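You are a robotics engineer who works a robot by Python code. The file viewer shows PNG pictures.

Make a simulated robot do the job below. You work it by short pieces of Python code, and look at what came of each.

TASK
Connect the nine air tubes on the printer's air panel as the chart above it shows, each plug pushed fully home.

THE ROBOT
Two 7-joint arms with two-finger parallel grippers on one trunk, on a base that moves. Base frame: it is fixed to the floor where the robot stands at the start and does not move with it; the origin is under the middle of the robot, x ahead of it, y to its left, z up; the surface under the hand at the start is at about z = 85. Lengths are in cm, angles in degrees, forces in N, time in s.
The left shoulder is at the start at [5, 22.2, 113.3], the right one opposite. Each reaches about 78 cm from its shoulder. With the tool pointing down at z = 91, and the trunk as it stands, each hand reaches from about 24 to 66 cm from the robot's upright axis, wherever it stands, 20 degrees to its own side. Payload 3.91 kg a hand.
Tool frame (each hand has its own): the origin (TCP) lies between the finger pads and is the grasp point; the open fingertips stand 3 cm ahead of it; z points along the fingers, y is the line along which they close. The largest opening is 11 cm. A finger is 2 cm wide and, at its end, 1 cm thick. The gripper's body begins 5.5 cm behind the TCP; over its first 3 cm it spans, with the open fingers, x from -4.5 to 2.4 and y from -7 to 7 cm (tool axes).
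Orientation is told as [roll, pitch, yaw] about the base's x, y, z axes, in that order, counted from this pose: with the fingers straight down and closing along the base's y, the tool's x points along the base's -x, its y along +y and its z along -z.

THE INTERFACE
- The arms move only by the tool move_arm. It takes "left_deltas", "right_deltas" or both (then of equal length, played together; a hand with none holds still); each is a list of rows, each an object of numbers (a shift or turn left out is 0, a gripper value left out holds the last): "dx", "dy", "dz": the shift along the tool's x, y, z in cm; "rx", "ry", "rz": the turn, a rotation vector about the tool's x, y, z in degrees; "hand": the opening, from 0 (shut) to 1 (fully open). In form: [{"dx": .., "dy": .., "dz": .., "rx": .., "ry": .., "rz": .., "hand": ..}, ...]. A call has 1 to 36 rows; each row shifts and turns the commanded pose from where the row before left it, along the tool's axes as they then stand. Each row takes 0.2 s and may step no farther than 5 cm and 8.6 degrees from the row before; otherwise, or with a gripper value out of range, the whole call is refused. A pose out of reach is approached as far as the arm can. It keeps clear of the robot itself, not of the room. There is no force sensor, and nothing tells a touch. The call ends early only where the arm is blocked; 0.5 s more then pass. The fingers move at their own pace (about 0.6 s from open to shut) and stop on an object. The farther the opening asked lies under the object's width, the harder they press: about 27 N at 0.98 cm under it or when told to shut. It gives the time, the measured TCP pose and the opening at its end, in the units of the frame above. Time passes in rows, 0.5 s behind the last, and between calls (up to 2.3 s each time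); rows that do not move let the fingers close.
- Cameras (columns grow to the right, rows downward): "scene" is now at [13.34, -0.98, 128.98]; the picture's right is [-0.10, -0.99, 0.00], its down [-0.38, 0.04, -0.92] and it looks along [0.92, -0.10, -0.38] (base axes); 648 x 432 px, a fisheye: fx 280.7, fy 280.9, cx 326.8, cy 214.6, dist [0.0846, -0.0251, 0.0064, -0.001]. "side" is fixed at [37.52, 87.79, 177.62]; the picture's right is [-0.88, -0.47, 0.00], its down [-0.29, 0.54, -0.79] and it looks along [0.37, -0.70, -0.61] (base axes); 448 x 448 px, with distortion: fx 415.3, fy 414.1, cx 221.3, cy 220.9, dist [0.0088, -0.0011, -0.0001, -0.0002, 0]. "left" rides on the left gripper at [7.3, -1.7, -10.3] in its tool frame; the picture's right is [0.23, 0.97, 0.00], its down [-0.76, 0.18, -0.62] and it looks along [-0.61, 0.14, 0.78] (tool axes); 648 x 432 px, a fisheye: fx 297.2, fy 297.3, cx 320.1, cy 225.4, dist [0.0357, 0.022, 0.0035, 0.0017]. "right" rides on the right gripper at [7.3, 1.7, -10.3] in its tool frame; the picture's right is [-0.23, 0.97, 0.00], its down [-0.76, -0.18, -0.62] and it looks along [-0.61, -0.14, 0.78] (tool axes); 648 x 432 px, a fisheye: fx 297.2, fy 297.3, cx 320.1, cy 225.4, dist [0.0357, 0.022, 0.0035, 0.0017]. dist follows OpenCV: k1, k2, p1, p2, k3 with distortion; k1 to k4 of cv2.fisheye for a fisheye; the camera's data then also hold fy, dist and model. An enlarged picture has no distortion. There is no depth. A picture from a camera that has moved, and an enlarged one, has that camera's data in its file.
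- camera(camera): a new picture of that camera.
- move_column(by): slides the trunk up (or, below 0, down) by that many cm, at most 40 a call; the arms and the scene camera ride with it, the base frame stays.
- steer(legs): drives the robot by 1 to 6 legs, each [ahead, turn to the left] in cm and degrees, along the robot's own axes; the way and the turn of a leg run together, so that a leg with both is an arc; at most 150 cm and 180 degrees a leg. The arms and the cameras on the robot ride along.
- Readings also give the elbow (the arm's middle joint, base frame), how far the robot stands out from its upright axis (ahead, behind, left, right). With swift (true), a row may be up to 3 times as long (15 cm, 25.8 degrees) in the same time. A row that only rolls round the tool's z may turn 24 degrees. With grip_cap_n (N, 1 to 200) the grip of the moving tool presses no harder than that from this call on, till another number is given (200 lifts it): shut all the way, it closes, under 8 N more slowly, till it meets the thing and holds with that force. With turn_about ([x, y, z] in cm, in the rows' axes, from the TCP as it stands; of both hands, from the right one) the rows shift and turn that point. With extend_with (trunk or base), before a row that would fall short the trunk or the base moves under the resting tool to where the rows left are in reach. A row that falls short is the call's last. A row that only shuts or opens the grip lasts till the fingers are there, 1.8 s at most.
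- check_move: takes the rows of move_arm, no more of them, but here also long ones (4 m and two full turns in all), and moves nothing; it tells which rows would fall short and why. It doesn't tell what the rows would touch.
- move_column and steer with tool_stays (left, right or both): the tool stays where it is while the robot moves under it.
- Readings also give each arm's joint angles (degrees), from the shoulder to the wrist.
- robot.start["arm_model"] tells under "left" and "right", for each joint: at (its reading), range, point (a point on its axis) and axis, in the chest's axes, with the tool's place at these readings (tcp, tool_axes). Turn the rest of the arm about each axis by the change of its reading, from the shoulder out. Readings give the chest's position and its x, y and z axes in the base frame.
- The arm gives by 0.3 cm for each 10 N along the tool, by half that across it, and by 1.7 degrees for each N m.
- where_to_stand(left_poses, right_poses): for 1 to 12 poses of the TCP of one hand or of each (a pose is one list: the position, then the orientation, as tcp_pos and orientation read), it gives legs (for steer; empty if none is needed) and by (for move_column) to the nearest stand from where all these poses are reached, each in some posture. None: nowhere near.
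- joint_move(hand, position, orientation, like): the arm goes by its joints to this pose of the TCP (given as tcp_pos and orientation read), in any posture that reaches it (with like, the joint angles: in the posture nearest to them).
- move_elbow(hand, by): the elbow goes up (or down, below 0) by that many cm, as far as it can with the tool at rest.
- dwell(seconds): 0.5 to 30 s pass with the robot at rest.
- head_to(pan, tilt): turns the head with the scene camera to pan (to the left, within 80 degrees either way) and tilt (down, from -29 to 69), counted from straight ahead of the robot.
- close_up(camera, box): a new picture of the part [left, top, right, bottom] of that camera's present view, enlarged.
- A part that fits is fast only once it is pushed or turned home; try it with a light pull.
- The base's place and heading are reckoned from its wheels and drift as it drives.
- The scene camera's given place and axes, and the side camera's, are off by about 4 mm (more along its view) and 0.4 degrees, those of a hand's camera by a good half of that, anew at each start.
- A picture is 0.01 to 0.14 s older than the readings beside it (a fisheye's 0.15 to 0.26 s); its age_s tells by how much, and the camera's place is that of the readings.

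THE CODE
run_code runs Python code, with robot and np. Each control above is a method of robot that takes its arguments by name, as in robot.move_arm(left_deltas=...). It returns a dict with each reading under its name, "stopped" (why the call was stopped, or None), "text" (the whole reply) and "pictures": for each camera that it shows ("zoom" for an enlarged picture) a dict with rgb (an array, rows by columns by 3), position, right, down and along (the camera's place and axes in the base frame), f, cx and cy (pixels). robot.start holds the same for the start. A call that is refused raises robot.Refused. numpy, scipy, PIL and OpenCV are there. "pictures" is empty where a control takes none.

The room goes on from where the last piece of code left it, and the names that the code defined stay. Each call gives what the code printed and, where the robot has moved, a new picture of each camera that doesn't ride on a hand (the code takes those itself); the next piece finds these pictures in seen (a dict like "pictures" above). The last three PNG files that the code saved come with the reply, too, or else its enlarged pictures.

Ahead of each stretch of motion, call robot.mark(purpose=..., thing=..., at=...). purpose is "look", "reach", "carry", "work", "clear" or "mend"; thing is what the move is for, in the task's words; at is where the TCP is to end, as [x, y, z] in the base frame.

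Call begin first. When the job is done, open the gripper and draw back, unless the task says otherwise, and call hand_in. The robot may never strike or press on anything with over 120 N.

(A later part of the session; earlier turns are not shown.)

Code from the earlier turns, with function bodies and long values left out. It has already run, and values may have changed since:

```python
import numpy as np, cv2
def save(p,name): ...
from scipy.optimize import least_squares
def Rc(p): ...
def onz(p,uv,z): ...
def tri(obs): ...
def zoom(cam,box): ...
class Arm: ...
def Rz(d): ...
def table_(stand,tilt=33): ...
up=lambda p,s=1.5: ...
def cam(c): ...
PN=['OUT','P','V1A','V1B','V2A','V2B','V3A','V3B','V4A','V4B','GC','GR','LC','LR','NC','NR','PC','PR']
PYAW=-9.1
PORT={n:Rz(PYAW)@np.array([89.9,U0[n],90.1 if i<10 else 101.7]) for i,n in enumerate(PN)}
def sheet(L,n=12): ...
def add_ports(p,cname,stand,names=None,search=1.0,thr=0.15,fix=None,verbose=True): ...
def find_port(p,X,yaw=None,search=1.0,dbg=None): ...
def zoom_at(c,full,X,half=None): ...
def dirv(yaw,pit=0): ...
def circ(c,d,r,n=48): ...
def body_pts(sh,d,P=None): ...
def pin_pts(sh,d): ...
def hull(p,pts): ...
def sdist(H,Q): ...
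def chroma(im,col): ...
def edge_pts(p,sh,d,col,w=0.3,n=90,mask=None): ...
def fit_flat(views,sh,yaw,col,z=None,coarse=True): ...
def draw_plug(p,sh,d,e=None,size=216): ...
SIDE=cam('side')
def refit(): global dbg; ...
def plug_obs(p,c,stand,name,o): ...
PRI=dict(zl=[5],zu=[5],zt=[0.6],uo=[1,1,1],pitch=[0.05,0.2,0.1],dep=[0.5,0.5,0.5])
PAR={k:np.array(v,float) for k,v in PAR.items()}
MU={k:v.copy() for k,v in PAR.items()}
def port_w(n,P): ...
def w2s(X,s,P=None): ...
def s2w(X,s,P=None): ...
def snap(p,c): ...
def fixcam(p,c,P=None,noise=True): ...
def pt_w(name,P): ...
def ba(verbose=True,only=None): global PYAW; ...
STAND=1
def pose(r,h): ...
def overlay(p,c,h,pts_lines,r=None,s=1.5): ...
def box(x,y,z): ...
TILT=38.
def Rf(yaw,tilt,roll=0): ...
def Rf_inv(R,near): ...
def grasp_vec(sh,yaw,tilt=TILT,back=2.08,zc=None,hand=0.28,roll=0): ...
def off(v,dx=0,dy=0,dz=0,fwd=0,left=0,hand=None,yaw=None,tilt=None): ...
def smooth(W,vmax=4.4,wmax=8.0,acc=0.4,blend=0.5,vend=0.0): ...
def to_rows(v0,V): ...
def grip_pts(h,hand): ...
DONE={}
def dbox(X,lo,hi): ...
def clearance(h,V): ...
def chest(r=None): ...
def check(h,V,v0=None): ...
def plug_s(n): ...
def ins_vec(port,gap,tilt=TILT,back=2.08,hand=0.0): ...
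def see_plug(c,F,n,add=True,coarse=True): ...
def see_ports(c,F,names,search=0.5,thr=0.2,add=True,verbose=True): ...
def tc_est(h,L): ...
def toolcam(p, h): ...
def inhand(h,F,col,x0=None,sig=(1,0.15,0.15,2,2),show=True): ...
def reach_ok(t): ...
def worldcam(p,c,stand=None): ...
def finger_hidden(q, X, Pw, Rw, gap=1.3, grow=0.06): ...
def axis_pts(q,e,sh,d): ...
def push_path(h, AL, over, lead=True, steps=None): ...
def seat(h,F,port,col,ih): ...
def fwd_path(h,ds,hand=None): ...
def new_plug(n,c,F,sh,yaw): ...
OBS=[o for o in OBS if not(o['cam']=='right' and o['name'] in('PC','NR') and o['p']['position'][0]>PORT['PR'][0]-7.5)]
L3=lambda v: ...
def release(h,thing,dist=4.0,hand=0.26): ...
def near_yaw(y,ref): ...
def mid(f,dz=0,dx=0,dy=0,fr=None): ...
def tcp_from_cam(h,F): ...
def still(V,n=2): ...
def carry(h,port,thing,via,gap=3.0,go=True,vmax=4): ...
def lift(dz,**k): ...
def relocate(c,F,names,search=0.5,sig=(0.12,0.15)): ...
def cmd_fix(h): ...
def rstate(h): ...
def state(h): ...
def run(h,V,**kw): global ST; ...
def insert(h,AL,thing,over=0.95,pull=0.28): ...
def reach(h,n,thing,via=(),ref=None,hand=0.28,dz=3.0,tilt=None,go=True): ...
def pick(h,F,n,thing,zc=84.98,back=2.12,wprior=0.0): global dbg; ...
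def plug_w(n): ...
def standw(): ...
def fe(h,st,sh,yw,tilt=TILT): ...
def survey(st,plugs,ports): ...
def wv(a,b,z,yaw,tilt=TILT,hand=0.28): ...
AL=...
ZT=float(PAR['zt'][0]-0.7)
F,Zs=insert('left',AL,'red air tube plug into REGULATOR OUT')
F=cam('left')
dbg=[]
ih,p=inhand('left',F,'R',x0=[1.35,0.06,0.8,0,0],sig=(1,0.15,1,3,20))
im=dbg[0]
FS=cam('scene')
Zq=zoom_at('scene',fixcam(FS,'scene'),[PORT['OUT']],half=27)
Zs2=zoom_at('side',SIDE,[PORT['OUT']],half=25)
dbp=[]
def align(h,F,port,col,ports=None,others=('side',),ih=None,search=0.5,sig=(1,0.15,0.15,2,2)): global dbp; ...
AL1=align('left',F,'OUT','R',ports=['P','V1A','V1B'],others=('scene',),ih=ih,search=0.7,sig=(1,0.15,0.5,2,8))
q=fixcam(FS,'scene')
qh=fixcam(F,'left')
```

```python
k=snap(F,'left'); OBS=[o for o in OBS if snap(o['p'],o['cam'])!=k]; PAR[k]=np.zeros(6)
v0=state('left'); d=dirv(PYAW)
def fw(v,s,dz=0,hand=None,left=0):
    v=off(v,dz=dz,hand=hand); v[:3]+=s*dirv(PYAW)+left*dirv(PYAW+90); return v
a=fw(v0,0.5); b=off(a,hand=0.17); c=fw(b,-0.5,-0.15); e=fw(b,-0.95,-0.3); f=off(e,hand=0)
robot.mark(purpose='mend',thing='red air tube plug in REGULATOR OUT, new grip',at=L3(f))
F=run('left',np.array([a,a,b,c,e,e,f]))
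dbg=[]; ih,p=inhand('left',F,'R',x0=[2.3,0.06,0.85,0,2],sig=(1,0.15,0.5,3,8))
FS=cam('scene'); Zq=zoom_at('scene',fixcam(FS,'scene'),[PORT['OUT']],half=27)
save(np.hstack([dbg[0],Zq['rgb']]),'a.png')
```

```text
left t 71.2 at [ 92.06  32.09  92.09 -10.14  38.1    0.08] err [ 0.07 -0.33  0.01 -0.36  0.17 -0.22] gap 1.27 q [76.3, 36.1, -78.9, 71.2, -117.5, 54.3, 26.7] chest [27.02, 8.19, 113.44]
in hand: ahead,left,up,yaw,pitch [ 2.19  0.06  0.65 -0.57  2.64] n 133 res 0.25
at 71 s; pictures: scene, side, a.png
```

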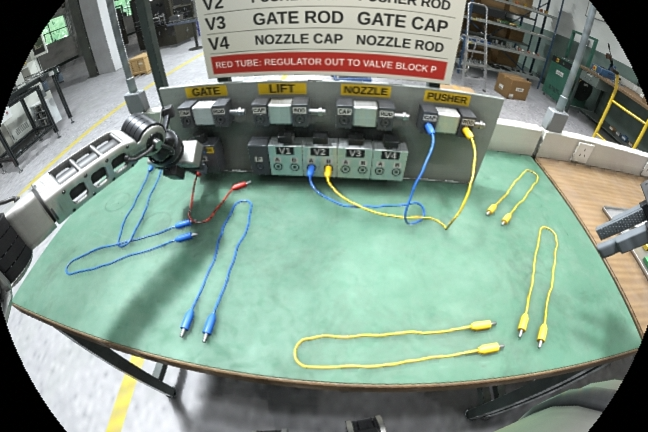

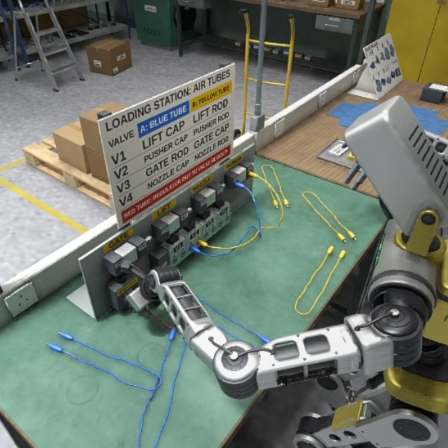

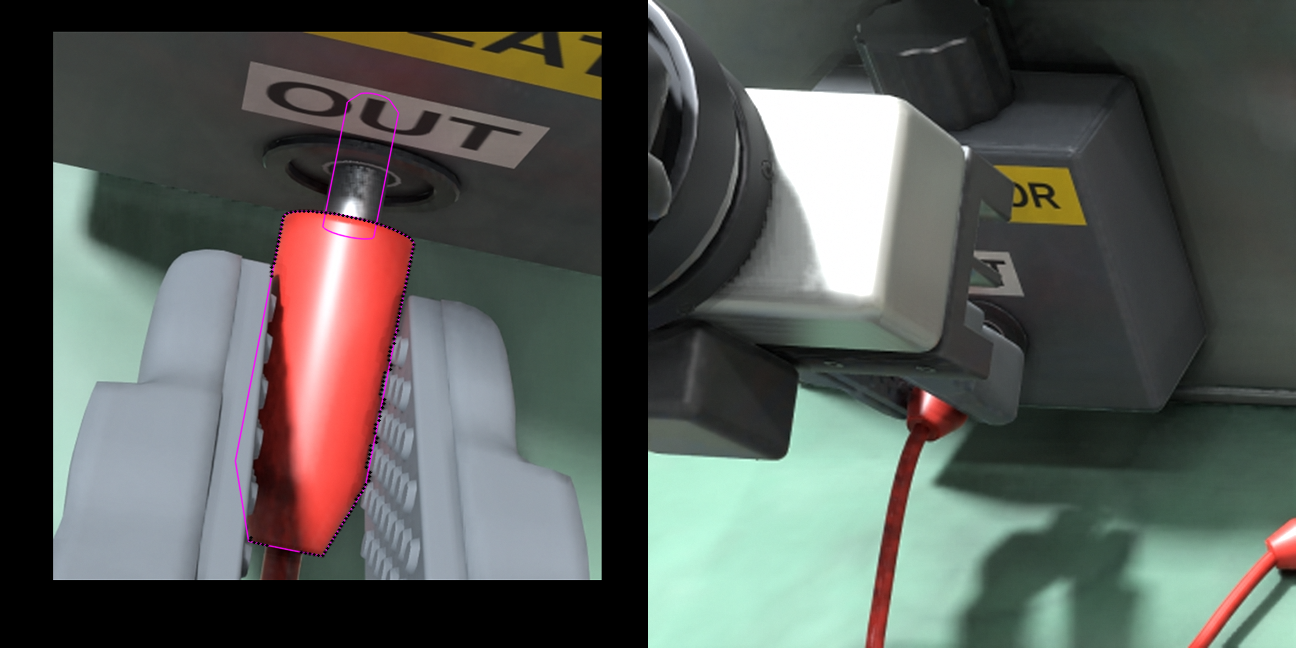

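```python
v0=state('left'); robot.mark(purpose='mend',thing='red air tube plug into REGULATOR OUT',at=L3(fw(v0,0.6)))
F=run('left',np.array([fw(v0,s) for s in(0.4,0.8,1.15,1.5,1.5)]))
dbg=[]; ih,p=inhand('left',F,'R',x0=ih,sig=(1,0.15,0.5,3,8))
FS=cam('scene'); Zq=zoom_at('scene',fixcam(FS,'scene'),[PORT['OUT']],half=27)
save(np.hstack([p['rgb'],Zq['rgb']]),'a.png')
```

```text
left t 72.3 at [ 92.72  32.    92.2  -10.16  37.1   -0.08] err [-0.75 -0.18  0.12 -0.38 -0.83 -0.38] gap 1.27 q [76.8, 33.7, -78.6, 67.0, -115.8, 54.9, 24.2] chest [26.82, 8.19, 113.36]
in hand: ahead,left,up,yaw,pitch [ 2.2   0.05  0.61 -0.74  1.29] n 131 res 0.58
at 72 s; pictures: scene, side, a.png
```

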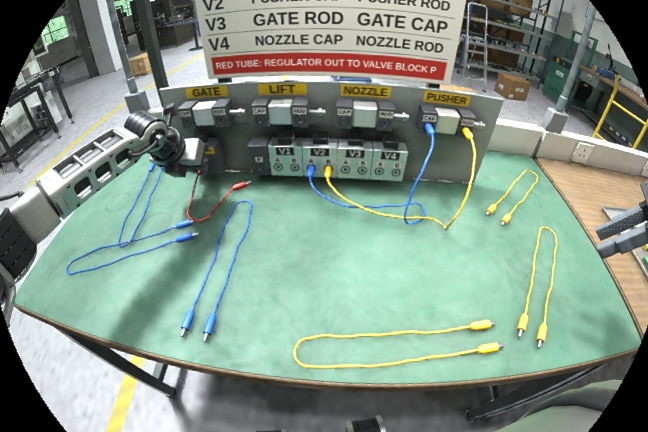

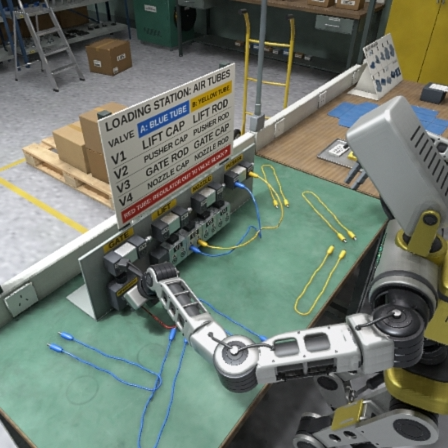

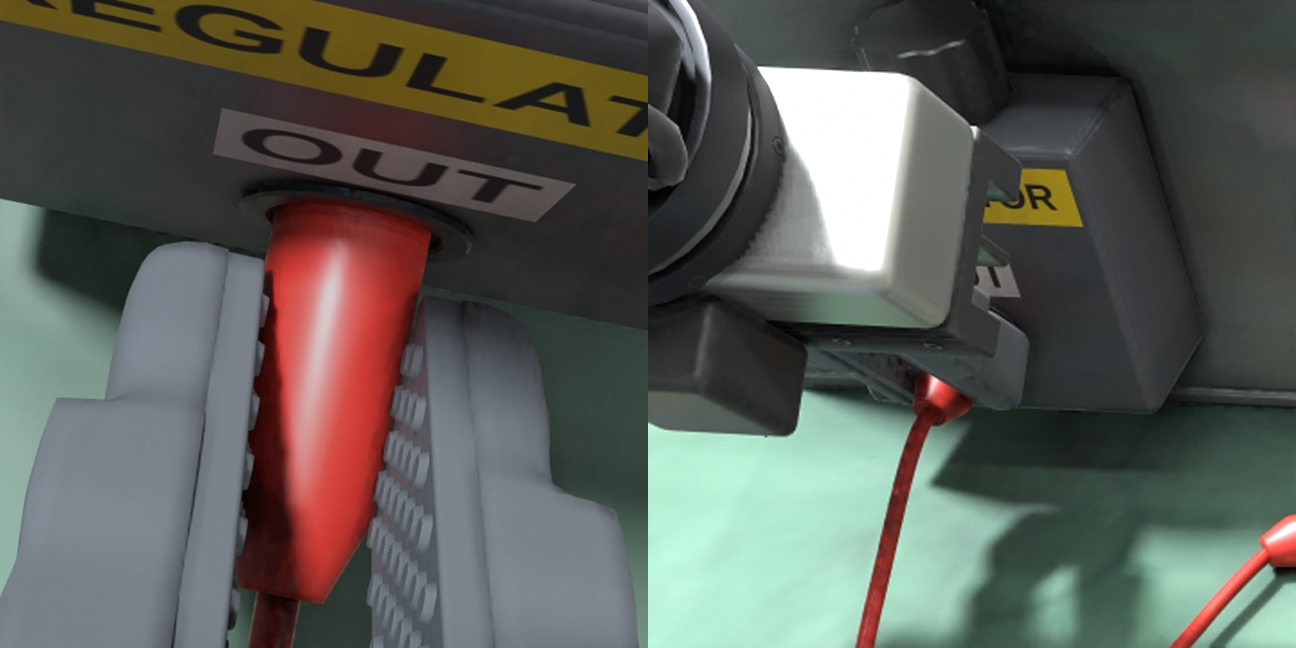

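```python
v0=state('left'); rs=rstate('left'); print(v0,rs)
robot.mark(purpose='work',thing='light pull on the red plug in REGULATOR OUT',at=L3(rs))
F=run('left',np.array([fw(v0,s) for s in(-0.6,-1.15,-1.15,-1.15)])); DONE['OUT']='R'
Zs=zoom_at('left',fixcam(F,'left'),[PORT['OUT']])
def plug_s(n):
    v=PAR['p_'+n]; return w2s(np.r_[v[:2],PAR['zt'][0]],STAND),v[2]+PYAW
def new_plug(n,c,F,sh,yaw):
    PAR['p_'+n]=np.r_[s2w(sh,STAND)[:2],yaw-PYAW]; MU['p_'+n]=PAR['p_'+n].copy(); PRI['p_'+n]=[20,20,50]
    o=see_plug(c,F,n,add=False)
    if o: PAR['p_'+n]=np.r_[s2w(o['sh'],STAND)[:2],o['yaw']-PYAW]; MU['p_'+n]=PAR['p_'+n].copy()
    return o
def plug_px(n,F,sh_uv,rear_uv,c='scene'):
    X=onz(fixcam(F,c),[sh_uv,rear_uv],PAR['zt'][0]); d=X[0]-X[1]
    return new_plug(n,c,F,X[0],np.degrees(np.arctan2(d[1],d[0])))
FS=cam('scene'); dbg=[]; plug_px('Rc',FS,(244,184.5),(233,187.5)); see_plug('left',F,'Rc',add=False); print(PAR['p_Rc'])
save(np.hstack([Zs['rgb'],np.vstack(dbg)]),'a.png')
BOX=[([0,14,86.5],[5,23,95.2]),([0.5,17,95],[4,20,98]),([0,-28.6,86.5],[5,6.4,95.2]),([0.8,-27,95],[5,0,97.5]),([4.3,-47,85],[20,26,145])]
for i in range(4): BOX+=[([0,19.6-17*i-9.9,99.3],[5,19.6-17*i+1.7,105.3]),([1,19.6-17*i-14,101],[4,19.6-17*i-9,103.5])]
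def clearance(h,V):
    out=[]; oh='left' if h=='right' else 'right'; vo=state(oh); Go=grip_pts(oh,vo[6]); Xo=s2w(vo[:3]+Go[:,:3]@Rf(*vo[3:6]).T,STAND)
    for v in V:
        G=grip_pts(h,v[6]); X=s2w(v[:3]+G[:,:3]@Rf(*v[3:6]).T,STAND); r=G[:,3]
        d=np.minimum.reduce([dbox(X,*b) for b in BOX])-r
        dp=min([(dbox(X,port_w(n,PAR)-[3.4,.7,.7],port_w(n,PAR)+[0,.7,.7])-r).min() for n in DONE]+[99])
        do=(np.linalg.norm(X[:,None]-Xo[None],axis=2)-r[:,None]-Go[:,3][None]).min()
        out.append((d.min(),(X[:,2]-r).min()-ZT,dp,do))
    return np.array(out)
_gp=grip_pts
def grip_pts(h,hand):
    return np.vstack([_gp(h,hand),[(x,y,z,0) for x in(-2.3,-1.1,0,1.1,2.3) for y in(-5.4,5.4) for z in(-5.5,-6.6,-7.7,-10)]])
sh,yw=plug_s('Rc'); ctr=sh-1.9*dirv(yw)
for tl in(33,38,45):
    for dy in(0,10,15,20,25,30):
        g=grasp_vec(ctr+1.9*dirv(yw+dy),yw+dy,tilt=tl,hand=0.3); print(tl,dy,clearance('left',[g])[0,[0,2]],end=' | ')
    print()
```

```text
note: command and reading differ left [ 0.75  0.18 -0.12]
[ 92.72  32.    92.2  -10.16  37.1   -0.08   0.  ] [ 92.72  32.    92.2  -10.16  37.1   -0.08   0.  ]
left t 73.2 at [ 92.45  32.07  92.13 -10.2   38.5    0.  ] err [ 0.86 -0.12 -0.07 -0.04  1.4   0.08] gap 1.27 q [76.3, 35.3, -78.6, 69.9, -117.5, 53.7, 26.2] chest [27.06, 8.18, 113.44]
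scene Rc [92.97 21.47 85.53] -63.38 moved [ 0.2  -0.31  0.  ] 8.28 n 86 res 0.0092 bias -0.0066
left Rc [92.83 21.57 85.53] -63.34 moved [-0.14  0.1   0.  ] 0.04 n 87 res 0.0035 bias -0.0016
[ -1.22   8.25 -53.92]
33 0 [-1.06  0.7 ] | 33 10 [-0.8   0.69] | 33 15 [-0.66  0.71] | 33 20 [-0.51  1.1 ] | 33 25 [-0.35  1.7 ] | 33 30 [-0.19  2.12] | 
38 0 [-0.37  0.17] | 38 10 [0.26 0.17] | 38 15 [0.48 0.58] | 38 20 [0.71 1.13] | 38 25 [0.93 1.58] | 38 30 [1.15 2.16] | 
45 0 [ 0.24 -0.49] | 45 10 [1.37 0.21] | 45 15 [1.43 0.47] | 45 20 [1.46 1.14] | 45 25 [1.57 1.63] | 45 30 [1.74 2.19] |
at 73 s; pictures: scene, side, a.png
```

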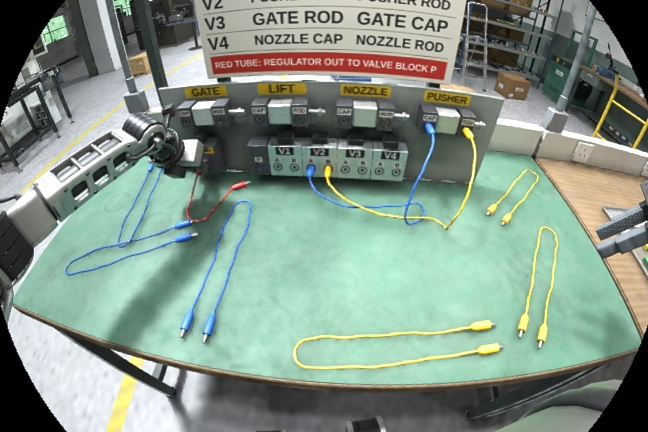

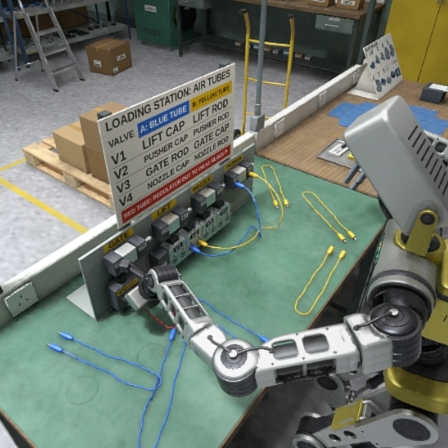

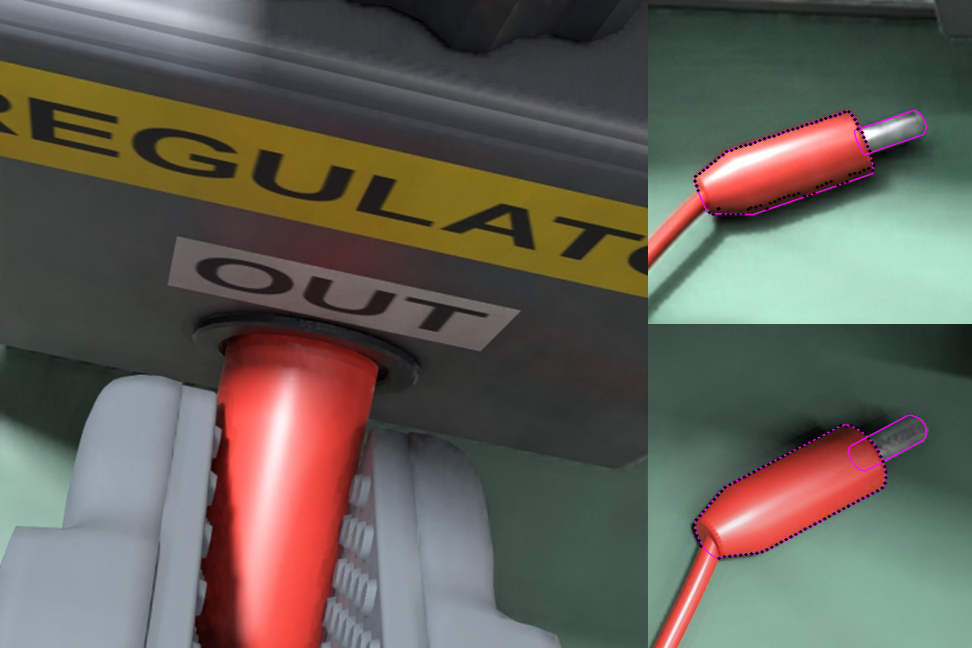

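```python
Zq=zoom('scene',[210,160,264,214]); print('blue loop',s2w(onz(fixcam(Zq,'scene'),[(312,500),(345,468),(400,452),(450,465),(472,500)],ZT+0.2),STAND))
F=release('left','red air tube plug in REGULATOR OUT',dist=3.5,hand=0.27)
Zr=zoom_at('left',fixcam(F,'left'),[PORT['OUT']])
TILT=42.
sh,yw=plug_s('Rc'); ctr=sh-1.85*dirv(yw); y2=yw+18
g=grasp_vec(ctr+1.85*dirv(y2),y2,tilt=TILT,hand=0.27,zc=ZT+0.02,back=2.1); print('finger corners',s2w([g[:3]+Rf(*g[3:6])@[-1,s*2.5,3] for s in(1,-1)],STAND))
v0=state('left'); pre=off(g,dz=3.0,dx=-1.2); V=smooth([v0,off(mid(0.6)(v0,pre),dz=2,dx=-1.5),pre])
t=check('left',np.vstack([V,[off(g,dz=1.5),g]]))
if reach_ok(t):
    robot.mark(purpose='reach',thing='red air tube, second plug',at=L3(g)); F=run('left',still(V,2))
    dbg=[]; see_plug('left',F,'Rc',add=False)
    save(np.hstack([Zr['rgb'],cv2.resize(dbg[0],(648,648))]),'a.png'); save(up(F),'b.png')
```

```text
blue loop [[-8.55  8.75 85.03]
 [-7.31  8.29 85.03]
 [-6.61  7.08 85.03]
 [-7.    5.68 85.03]
 [-8.25  4.79 85.03]]
left t 74.7 at [90.44 32.78 95.17 -9.69 38.    0.39] err [0.   0.09 0.13 0.09 0.07 0.1 ] gap 2.93 q [78.5, 39.7, -77.8, 77.8, -117.6, 58.8, 29.3] chest [26.98, 8.28, 113.42]
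finger corners [[-3.97  7.86 84.85]
 [-1.04 11.91 84.85]]
rows 9 min clear panel/table/plugs/other hand [ 1.59  0.02  0.85 61.  ] at [7 8 8 6]
every row is in reach
left t 76.6 at [ 89.91  24.12  90.89 -45.37  42.1   -0.3 ] err [ 0.04 -0.08  0.14  0.02  0.1  -0.3 ] gap 2.93 q [71.4, 32.7, -73.5, 68.1, -93.4, 49.5, -19.6] chest [26.98, 8.28, 113.42]
left Rc [92.96 21.64 85.53] -63.06 moved [-0.01  0.17  0.  ] 0.32 n 67 res 0.0024 bias 0.0013
at 77 s; pictures: scene, side, a.png, b.png
```

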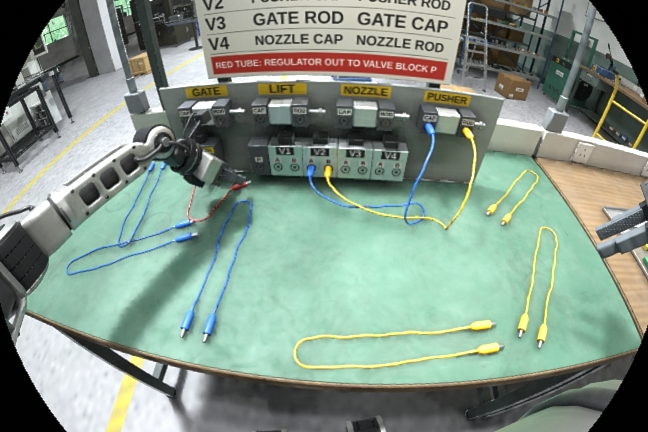

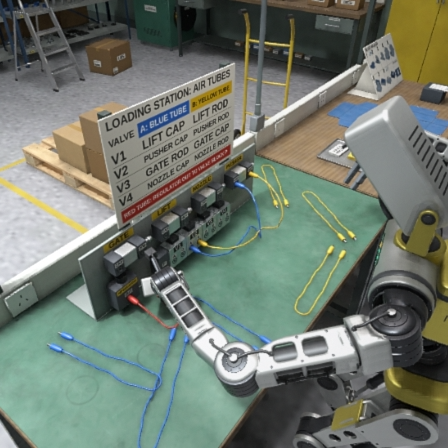

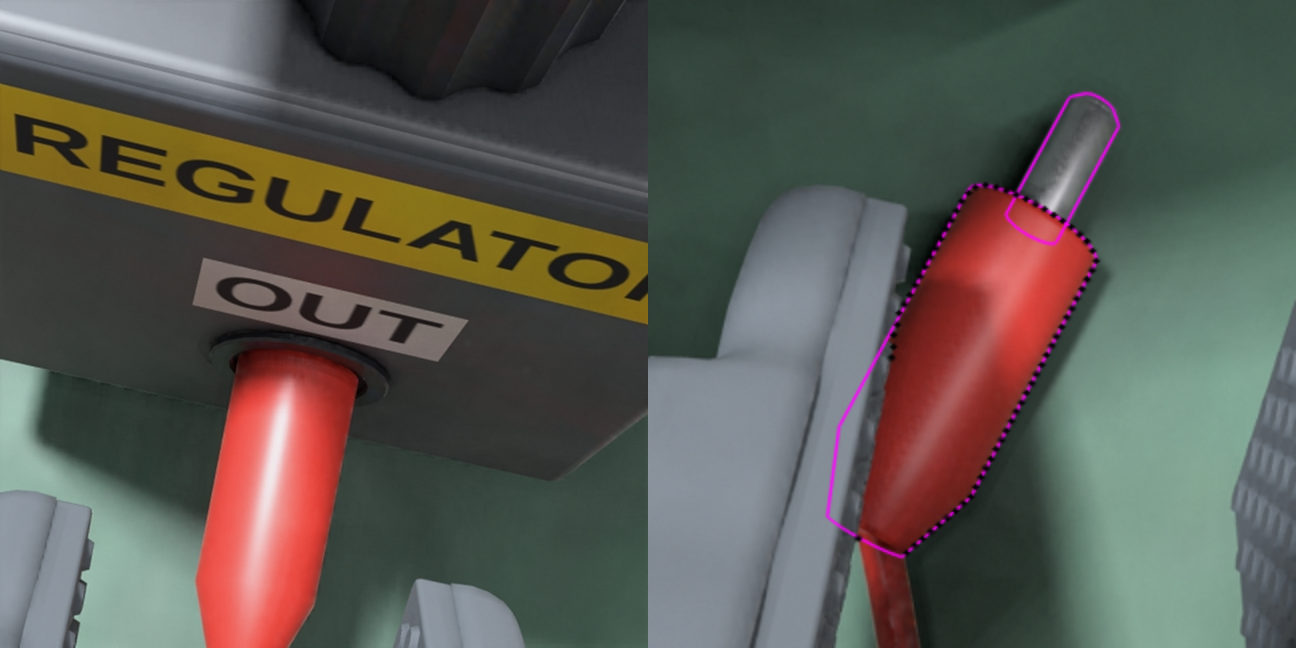

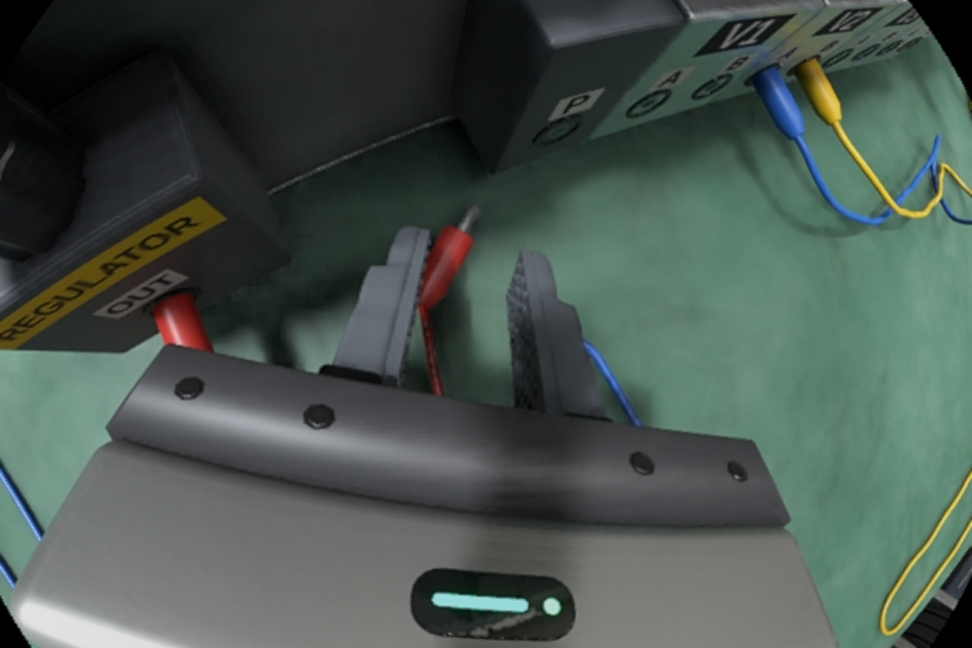

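```python
g[1]+=0.1; v0=state('left'); V=smooth([v0,off(g,dz=1.6),g],vmax=1.4,acc=0.5); V=np.vstack([V,[g],[off(g,hand=0)]]); print(clearance('left',V))
robot.mark(purpose='reach',thing='red air tube, second plug',at=L3(g)); F=run('left',V)
dbg=[]; ih,p=inhand('left',F,'R',x0=[2.1,0.05,0.65,0,0],sig=(1,0.3,0.15,8,2)); save(dbg[0],'a.png')
```

```text
[[ 2.2   2.56  3.13 61.29]
 [ 1.64  1.51  1.93 61.85]
 [ 1.55  0.46  1.19 62.09]
 [ 1.55  0.02  0.85 62.16]
 [ 1.55  0.02  0.85 62.16]
 [ 1.61  0.02  0.85 62.16]]
left t 78.3 at [ 91.07  24.31  87.91 -45.2   42.5    0.  ] err [-0.    0.01  0.16  0.18  0.5   0.  ] gap 1.27 q [68.9, 29.7, -73.1, 61.6, -92.2, 46.8, -25.1] chest [26.96, 8.28, 113.42]
in hand: ahead,left,up,yaw,pitch [2.33 0.17 0.6  2.48 1.63] n 130 res 0.16
at 78 s; pictures: scene, side, a.png
```

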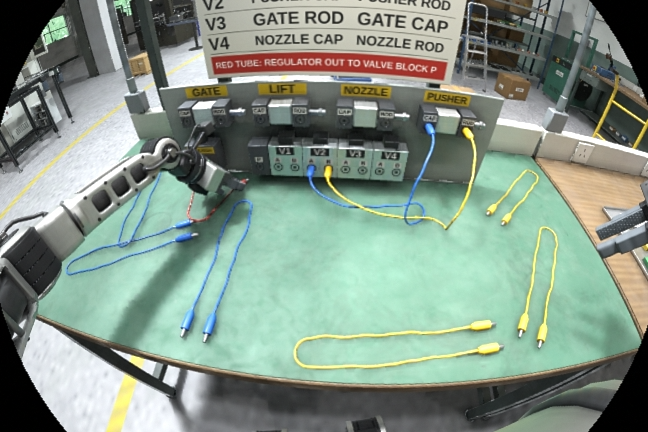

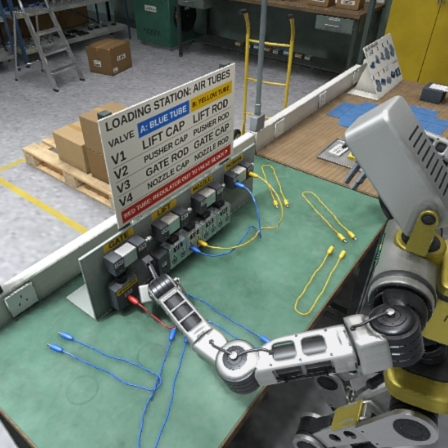

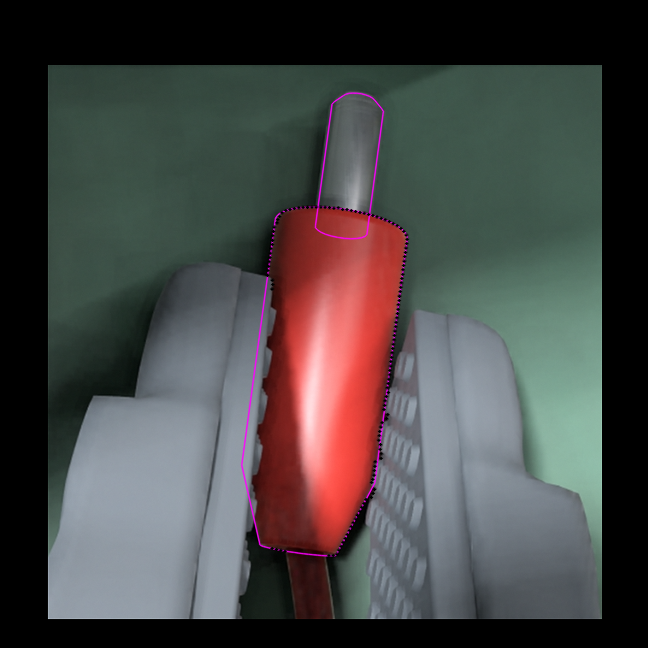

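```python
def ins_ih(port,gap,ih):
    yaw=PYAW-ih[3]; tl=TILT-(ih[4]*0.7 if abs(ih[4])>2.5 else 0); R=Rf(yaw,tl)
    pt=Rf(0,TILT).T@ih[:3]+[-1,0,3.]
    return np.r_[PORT[port]-gap*dirv(PYAW)-R@pt,yaw,tl,0,0]
def carry(h,port,thing,via,ih,gap=2.8,go=True,vmax=4,lead=2.2,minc=0.8):
    v0=state(h); pre=ins_ih(port,gap,ih)
    W=[v0]+[w(v0,pre) if callable(w) else w for w in via]+[fw(pre,-lead-0.6,0.15),fw(pre,-0.5)]; V=np.vstack([smooth(W,vmax=vmax,vend=0.05),[pre]])
    t=check(h,np.vstack([V,[fw(pre,gap+1)]])); c=clearance(h,V); print('clear',c.min(0),c.argmin(0))
    if not reach_ok(t) or c[:,0].min()<minc or c[:,2].min()<0.3 or c[:,3].min()<3 or not go: print('NOT RUN'); return None
    robot.mark(purpose='carry',thing=thing,at=L3(pre)); return run(h,still(V,2))
def scene_loc():
    FS=cam('scene'); out=[]; q=fixcam(FS,'scene')
    ob=see_ports('scene',FS,[n for n in PN if n not in DONE],search=0.3,thr=0.5,verbose=False); k=snap(FS,'scene')
    if ob:
        PAR[k]=np.zeros(6);MU[k]=np.zeros(6);PRI[k]=[0.1]*3+[0.12]*3; ba(0,only=lambda kk:kk==k); print('scene on',len(ob),'ports, shift',PAR[k])
    return FS
v0=state('left'); a=fw(v0,-2.5,dz=0.9,left=-1.0)
F=carry('left','P','red air tube to valve block P',[a],ih,lead=1.5)
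if F is not None:
    scene_loc(); AL=align('left',F,'P','R',others=('side','scene'),ih=ih); save(AL['img'],'a.png'); save(up(F),'b.png')
```

```text
rows 9 min clear panel/table/plugs/other hand [-0.22  0.49  2.25 50.15] at [8 0 0 6]
every row is in reach
clear [ 2.9   0.49  2.25 50.15] [0 0 0 6]
left t 80.6 at [ 87.09  18.35  92.06 -12.03  42.1   -0.15] err [-0.11 -0.07 -0.06 -0.08  0.1  -0.15] gap 1.26 q [73.1, 27.2, -79.3, 87.1, -136.4, 62.4, 51.0] chest [27.02, 8.25, 113.29]
scene on 11 ports, shift [ 0.02  0.    0.02 -0.01 -0.   -0.01]
left P 0.63 [ 0.04  0.27 -0.03] | left V1A 0.51 [ 0.04  0.25 -0.  ] | left V1B 0.5 [ 0.03  0.19 -0.02] | 
camera shift [ 0.24 -0.02  0.13 -0.01  0.07  0.05]
in hand: ahead,left,up,yaw,pitch [2.33 0.15 0.58 1.76 1.34] n 131 res 0.31
hand camera: shoulder [-2.83 -0.26 -0.1 ] tip [-1.44 -0.28 -0.06] yaw,pitch [-0.94  1.43]
all cameras: shoulder [-2.83 -0.25 -0.09] tip [-1.43 -0.27 -0.05] yaw,pitch [-0.82  1.75] n [134, 4, 17]
at 81 s; pictures: scene, side, a.png, b.png
```

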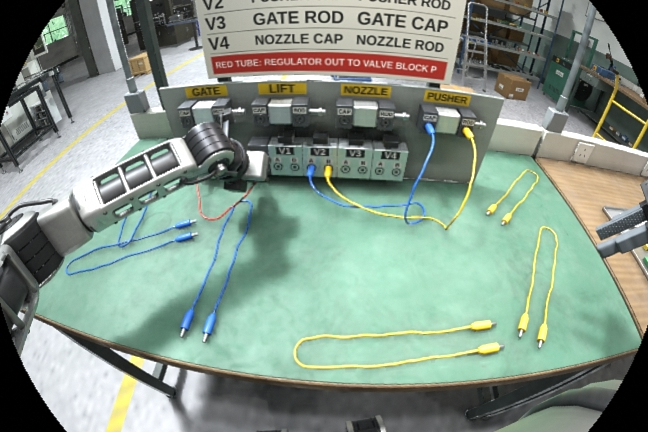

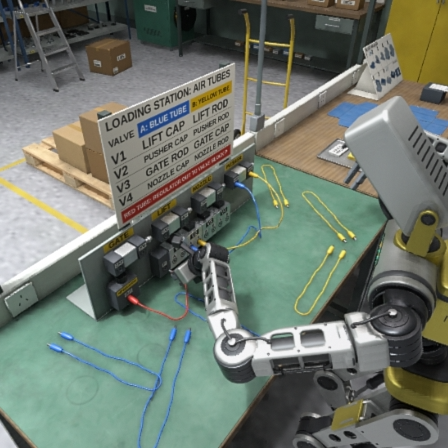

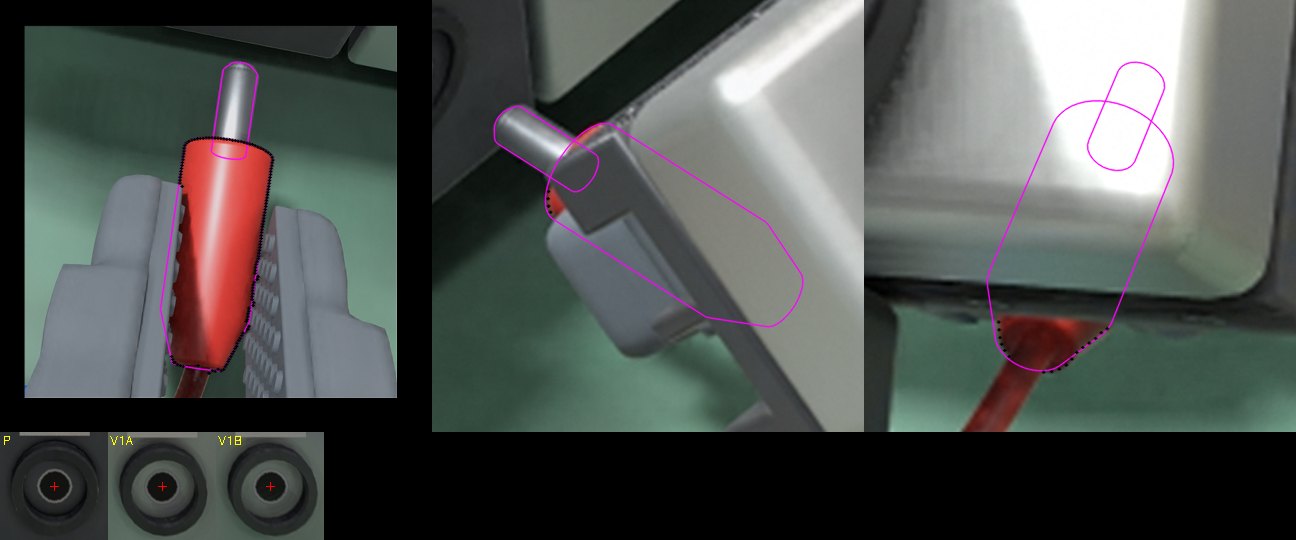

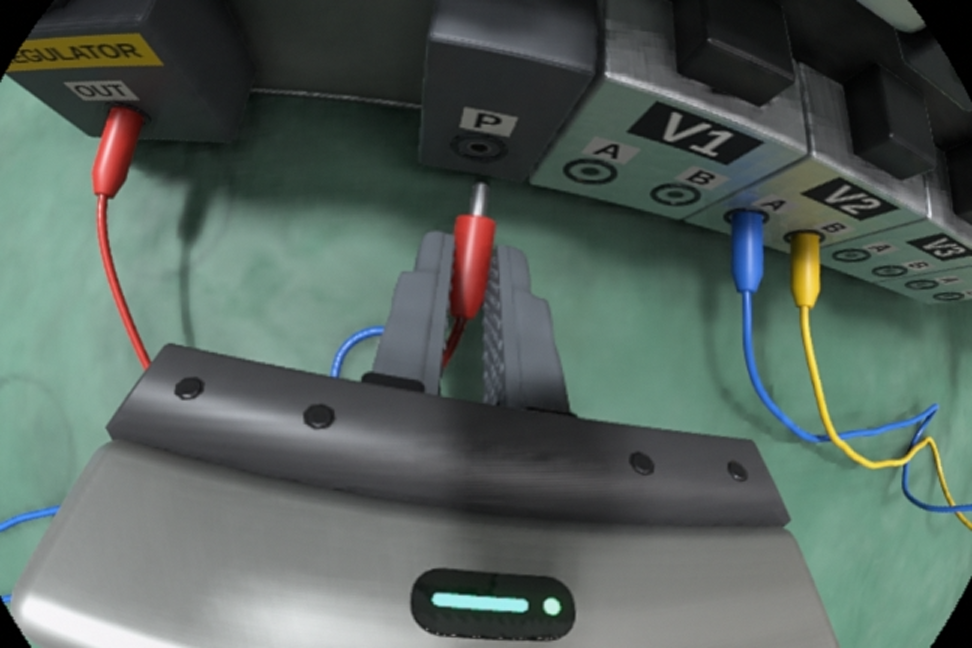

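```python
def approach(h,AL,thing,gap=1.7):
    v0=state(h); x=AL['x']; Xp=AL['Xp']; m=x[:3]+1.1*dirv(*x[3:])-Xp; s=(Xp[0]-x[0])-gap
    V=np.array([fw(v0,s*f,dz=-m[2],left=-m[1]) for f in(0.45,0.85,1,1,1)])
    robot.mark(purpose='work',thing=thing,at=L3(fw(V[-1],gap))); return run(h,V)
F=approach('left',AL,'red air tube plug into valve block P')
scene_loc(); AL=align('left',F,'P','R',others=('side','scene'),ih=AL['ih']); save(AL['img'],'a.png')
```

```text
left t 81.7 at [ 88.18  18.34  92.2  -12.03  42.1   -0.15] err [-0.16 -0.14  0.03 -0.05  0.08 -0.11] gap 1.26 q [73.5, 25.9, -79.1, 83.6, -135.3, 61.2, 49.0] chest [27.02, 8.25, 113.29]
scene on 12 ports, shift [ 0.03 -0.    0.01 -0.01 -0.01 -0.01]
left P 0.62 [ 0.03  0.17 -0.06] | left V1A 0.49 [ 0.03  0.15 -0.03] | left V1B 0.46 [ 0.02  0.12 -0.04] | 
camera shift [ 0.16 -0.02  0.07 -0.    0.04  0.04]
in hand: ahead,left,up,yaw,pitch [2.35 0.14 0.56 1.71 1.96] n 130 res 0.32
hand camera: shoulder [-1.68 -0.06 -0.03] tip [-0.28 -0.08  0.02] yaw,pitch [-1.01  2.09]
all cameras: shoulder [-1.67 -0.06 -0.06] tip [-0.27 -0.08 -0.03] yaw,pitch [-0.91  1.55] n [133, 3, 19]
at 82 s; pictures: scene, side, a.png
```

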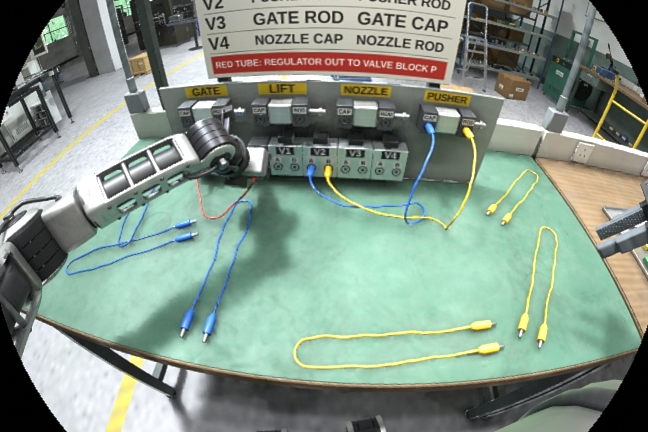

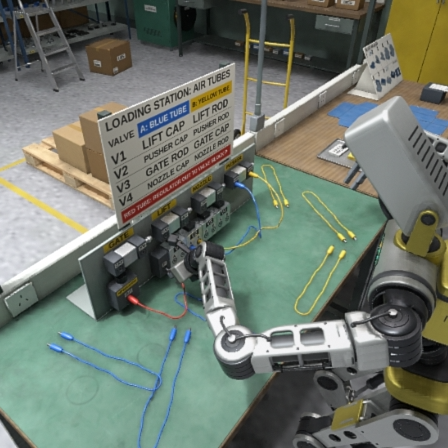

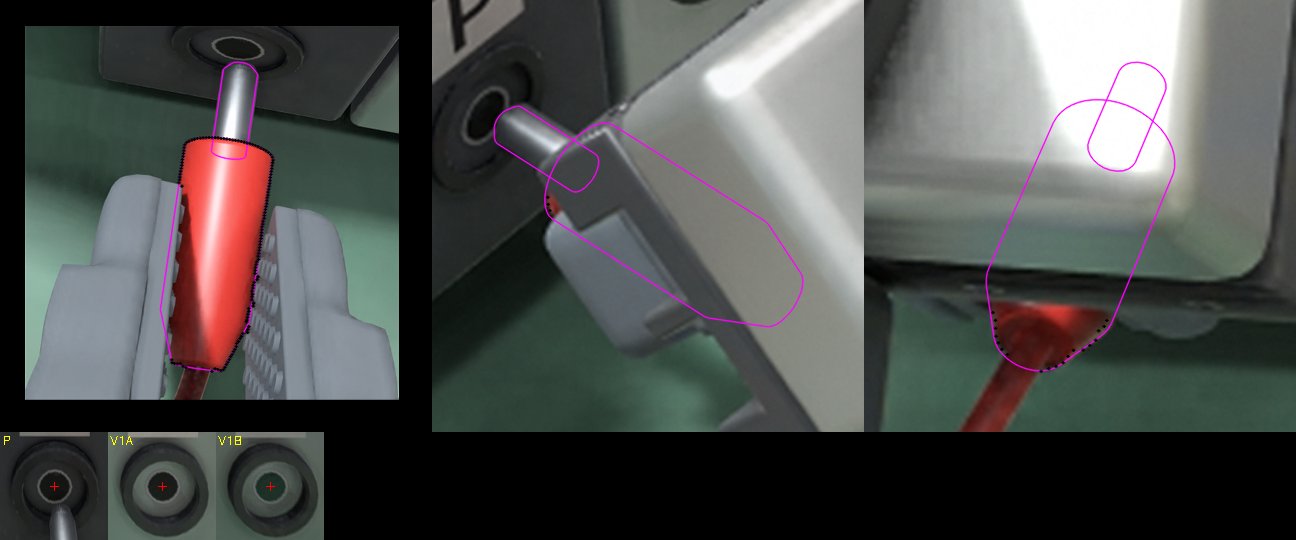

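```python
def push_path(h,AL,over):
    v0=state(h); x=AL['x']; Xp=AL['Xp']; m=x[:3]+1.1*dirv(*x[3:])-Xp; gap=Xp[0]-x[0]; tot=gap+over
    free=max(gap-1.4-0.2,0.02); k=lambda c:c+np.clip(0.3*c,-0.04,0.04)
    ds=([free*0.5,free] if free>0.6 else [free])+[free+0.35,free+0.7]; ds+=list(np.linspace(ds[-1],tot,int(np.ceil((tot-ds[-1])/0.5))+1)[1:])
    return np.array([fw(v0,s,dz=-k(m[2]),left=-k(m[1])) for s in ds])
F,Zs=insert('left',AL,'red air tube plug into valve block P',over=0.9); DONE['P']='R'
save(Zs,'a.png')
```

```text
left t 84.0 at [ 89.89  18.27  92.12 -12.23  42.    -0.37] err [ 0.19 -0.05 -0.1  -0.23 -0.03 -0.32] gap 1.25 q [74.0, 23.7, -78.6, 78.5, -134.0, 59.5, 46.1] chest [27.19, 8.15, 113.31]
hand is -0.09 cm from home pose (command -0.28 )
at 84 s; pictures: scene, side, a.png
```

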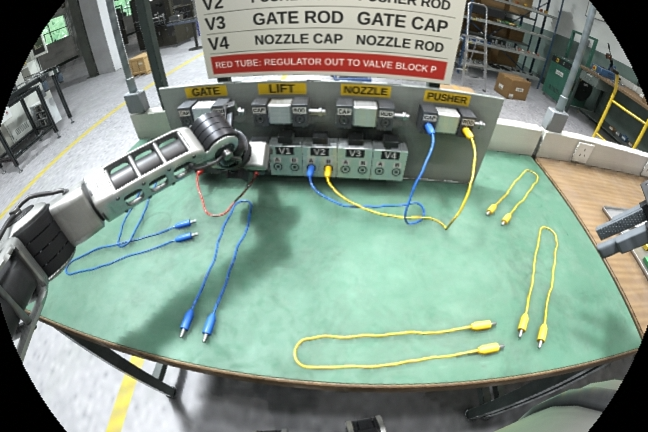

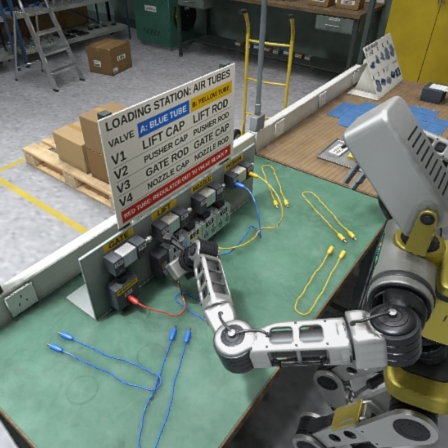

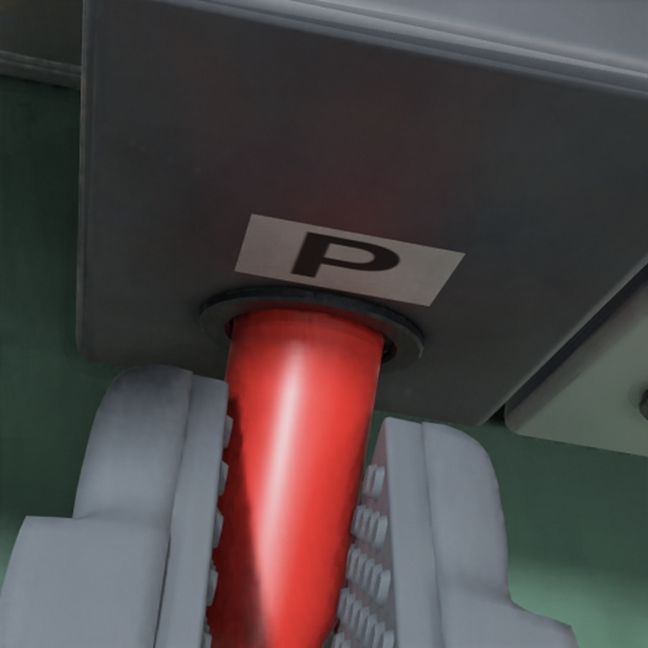

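```python
F=release('left','red air tube plug in valve block P'); Zr=zoom_at('left',fixcam(F,'left'),[PORT['P']])
TILT=38.
FS=cam('scene'); dbg=[]
for n in('B3a','B3b'): new_plug(n,'scene',FS,*plug_s(n))
F=reach('left','B3a','blue air tube, first plug',via=[mid(0.55,dz=3.0,dx=-1)],dz=3.5,hand=0.27)
if F is not None:
    dbg=[]; see_plug('left',F,'B3a',add=False)
    save(np.hstack([Zr['rgb'],cv2.resize(dbg[0],(648,648))]),'a.png'); save(up(F),'b.png'); save(up(zoom('side',[125,275,200,350]),2),'c.png')
```

```text
left t 85.5 at [ 87.52  18.72  95.91 -12.17  42.3   -0.3 ] err [-0.03 -0.06  0.29 -0.17  0.27 -0.24] gap 2.88 q [77.6, 28.0, -78.5, 87.7, -131.6, 64.9, 49.1] chest [27.02, 8.21, 113.24]
scene B3a [80.89 32.2  85.53] -72.16 moved [-0.09 -0.02  0.  ] -0.13 n 82 res 0.0045 bias -0.0004
scene B3b [77.11 30.97 85.53] -72.35 moved [0.01 0.   0.  ] 0.08 n 83 res 0.004 bias -0.0021
rows 11 min clear panel/table/plugs/other hand [ 3.84 -0.03  3.16 52.23] at [ 0 10  0  0]
every row is in reach
left t 88.0 at [ 79.78  35.13  91.12 -72.06  38.2   -0.08] err [-0.15 -0.06 -0.16  0.1   0.2  -0.08] gap 2.95 q [67.6, 52.5, -68.7, 76.7, -71.6, 68.2, -59.3] chest [27.01, 8.21, 113.24]
left B3a [80.9  32.23 85.53] -71.92 moved [0.01 0.02 0.  ] 0.24 n 85 res 0.0037 bias 0.0037
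at 88 s; pictures: scene, side, a.png, b.png, c.png
```

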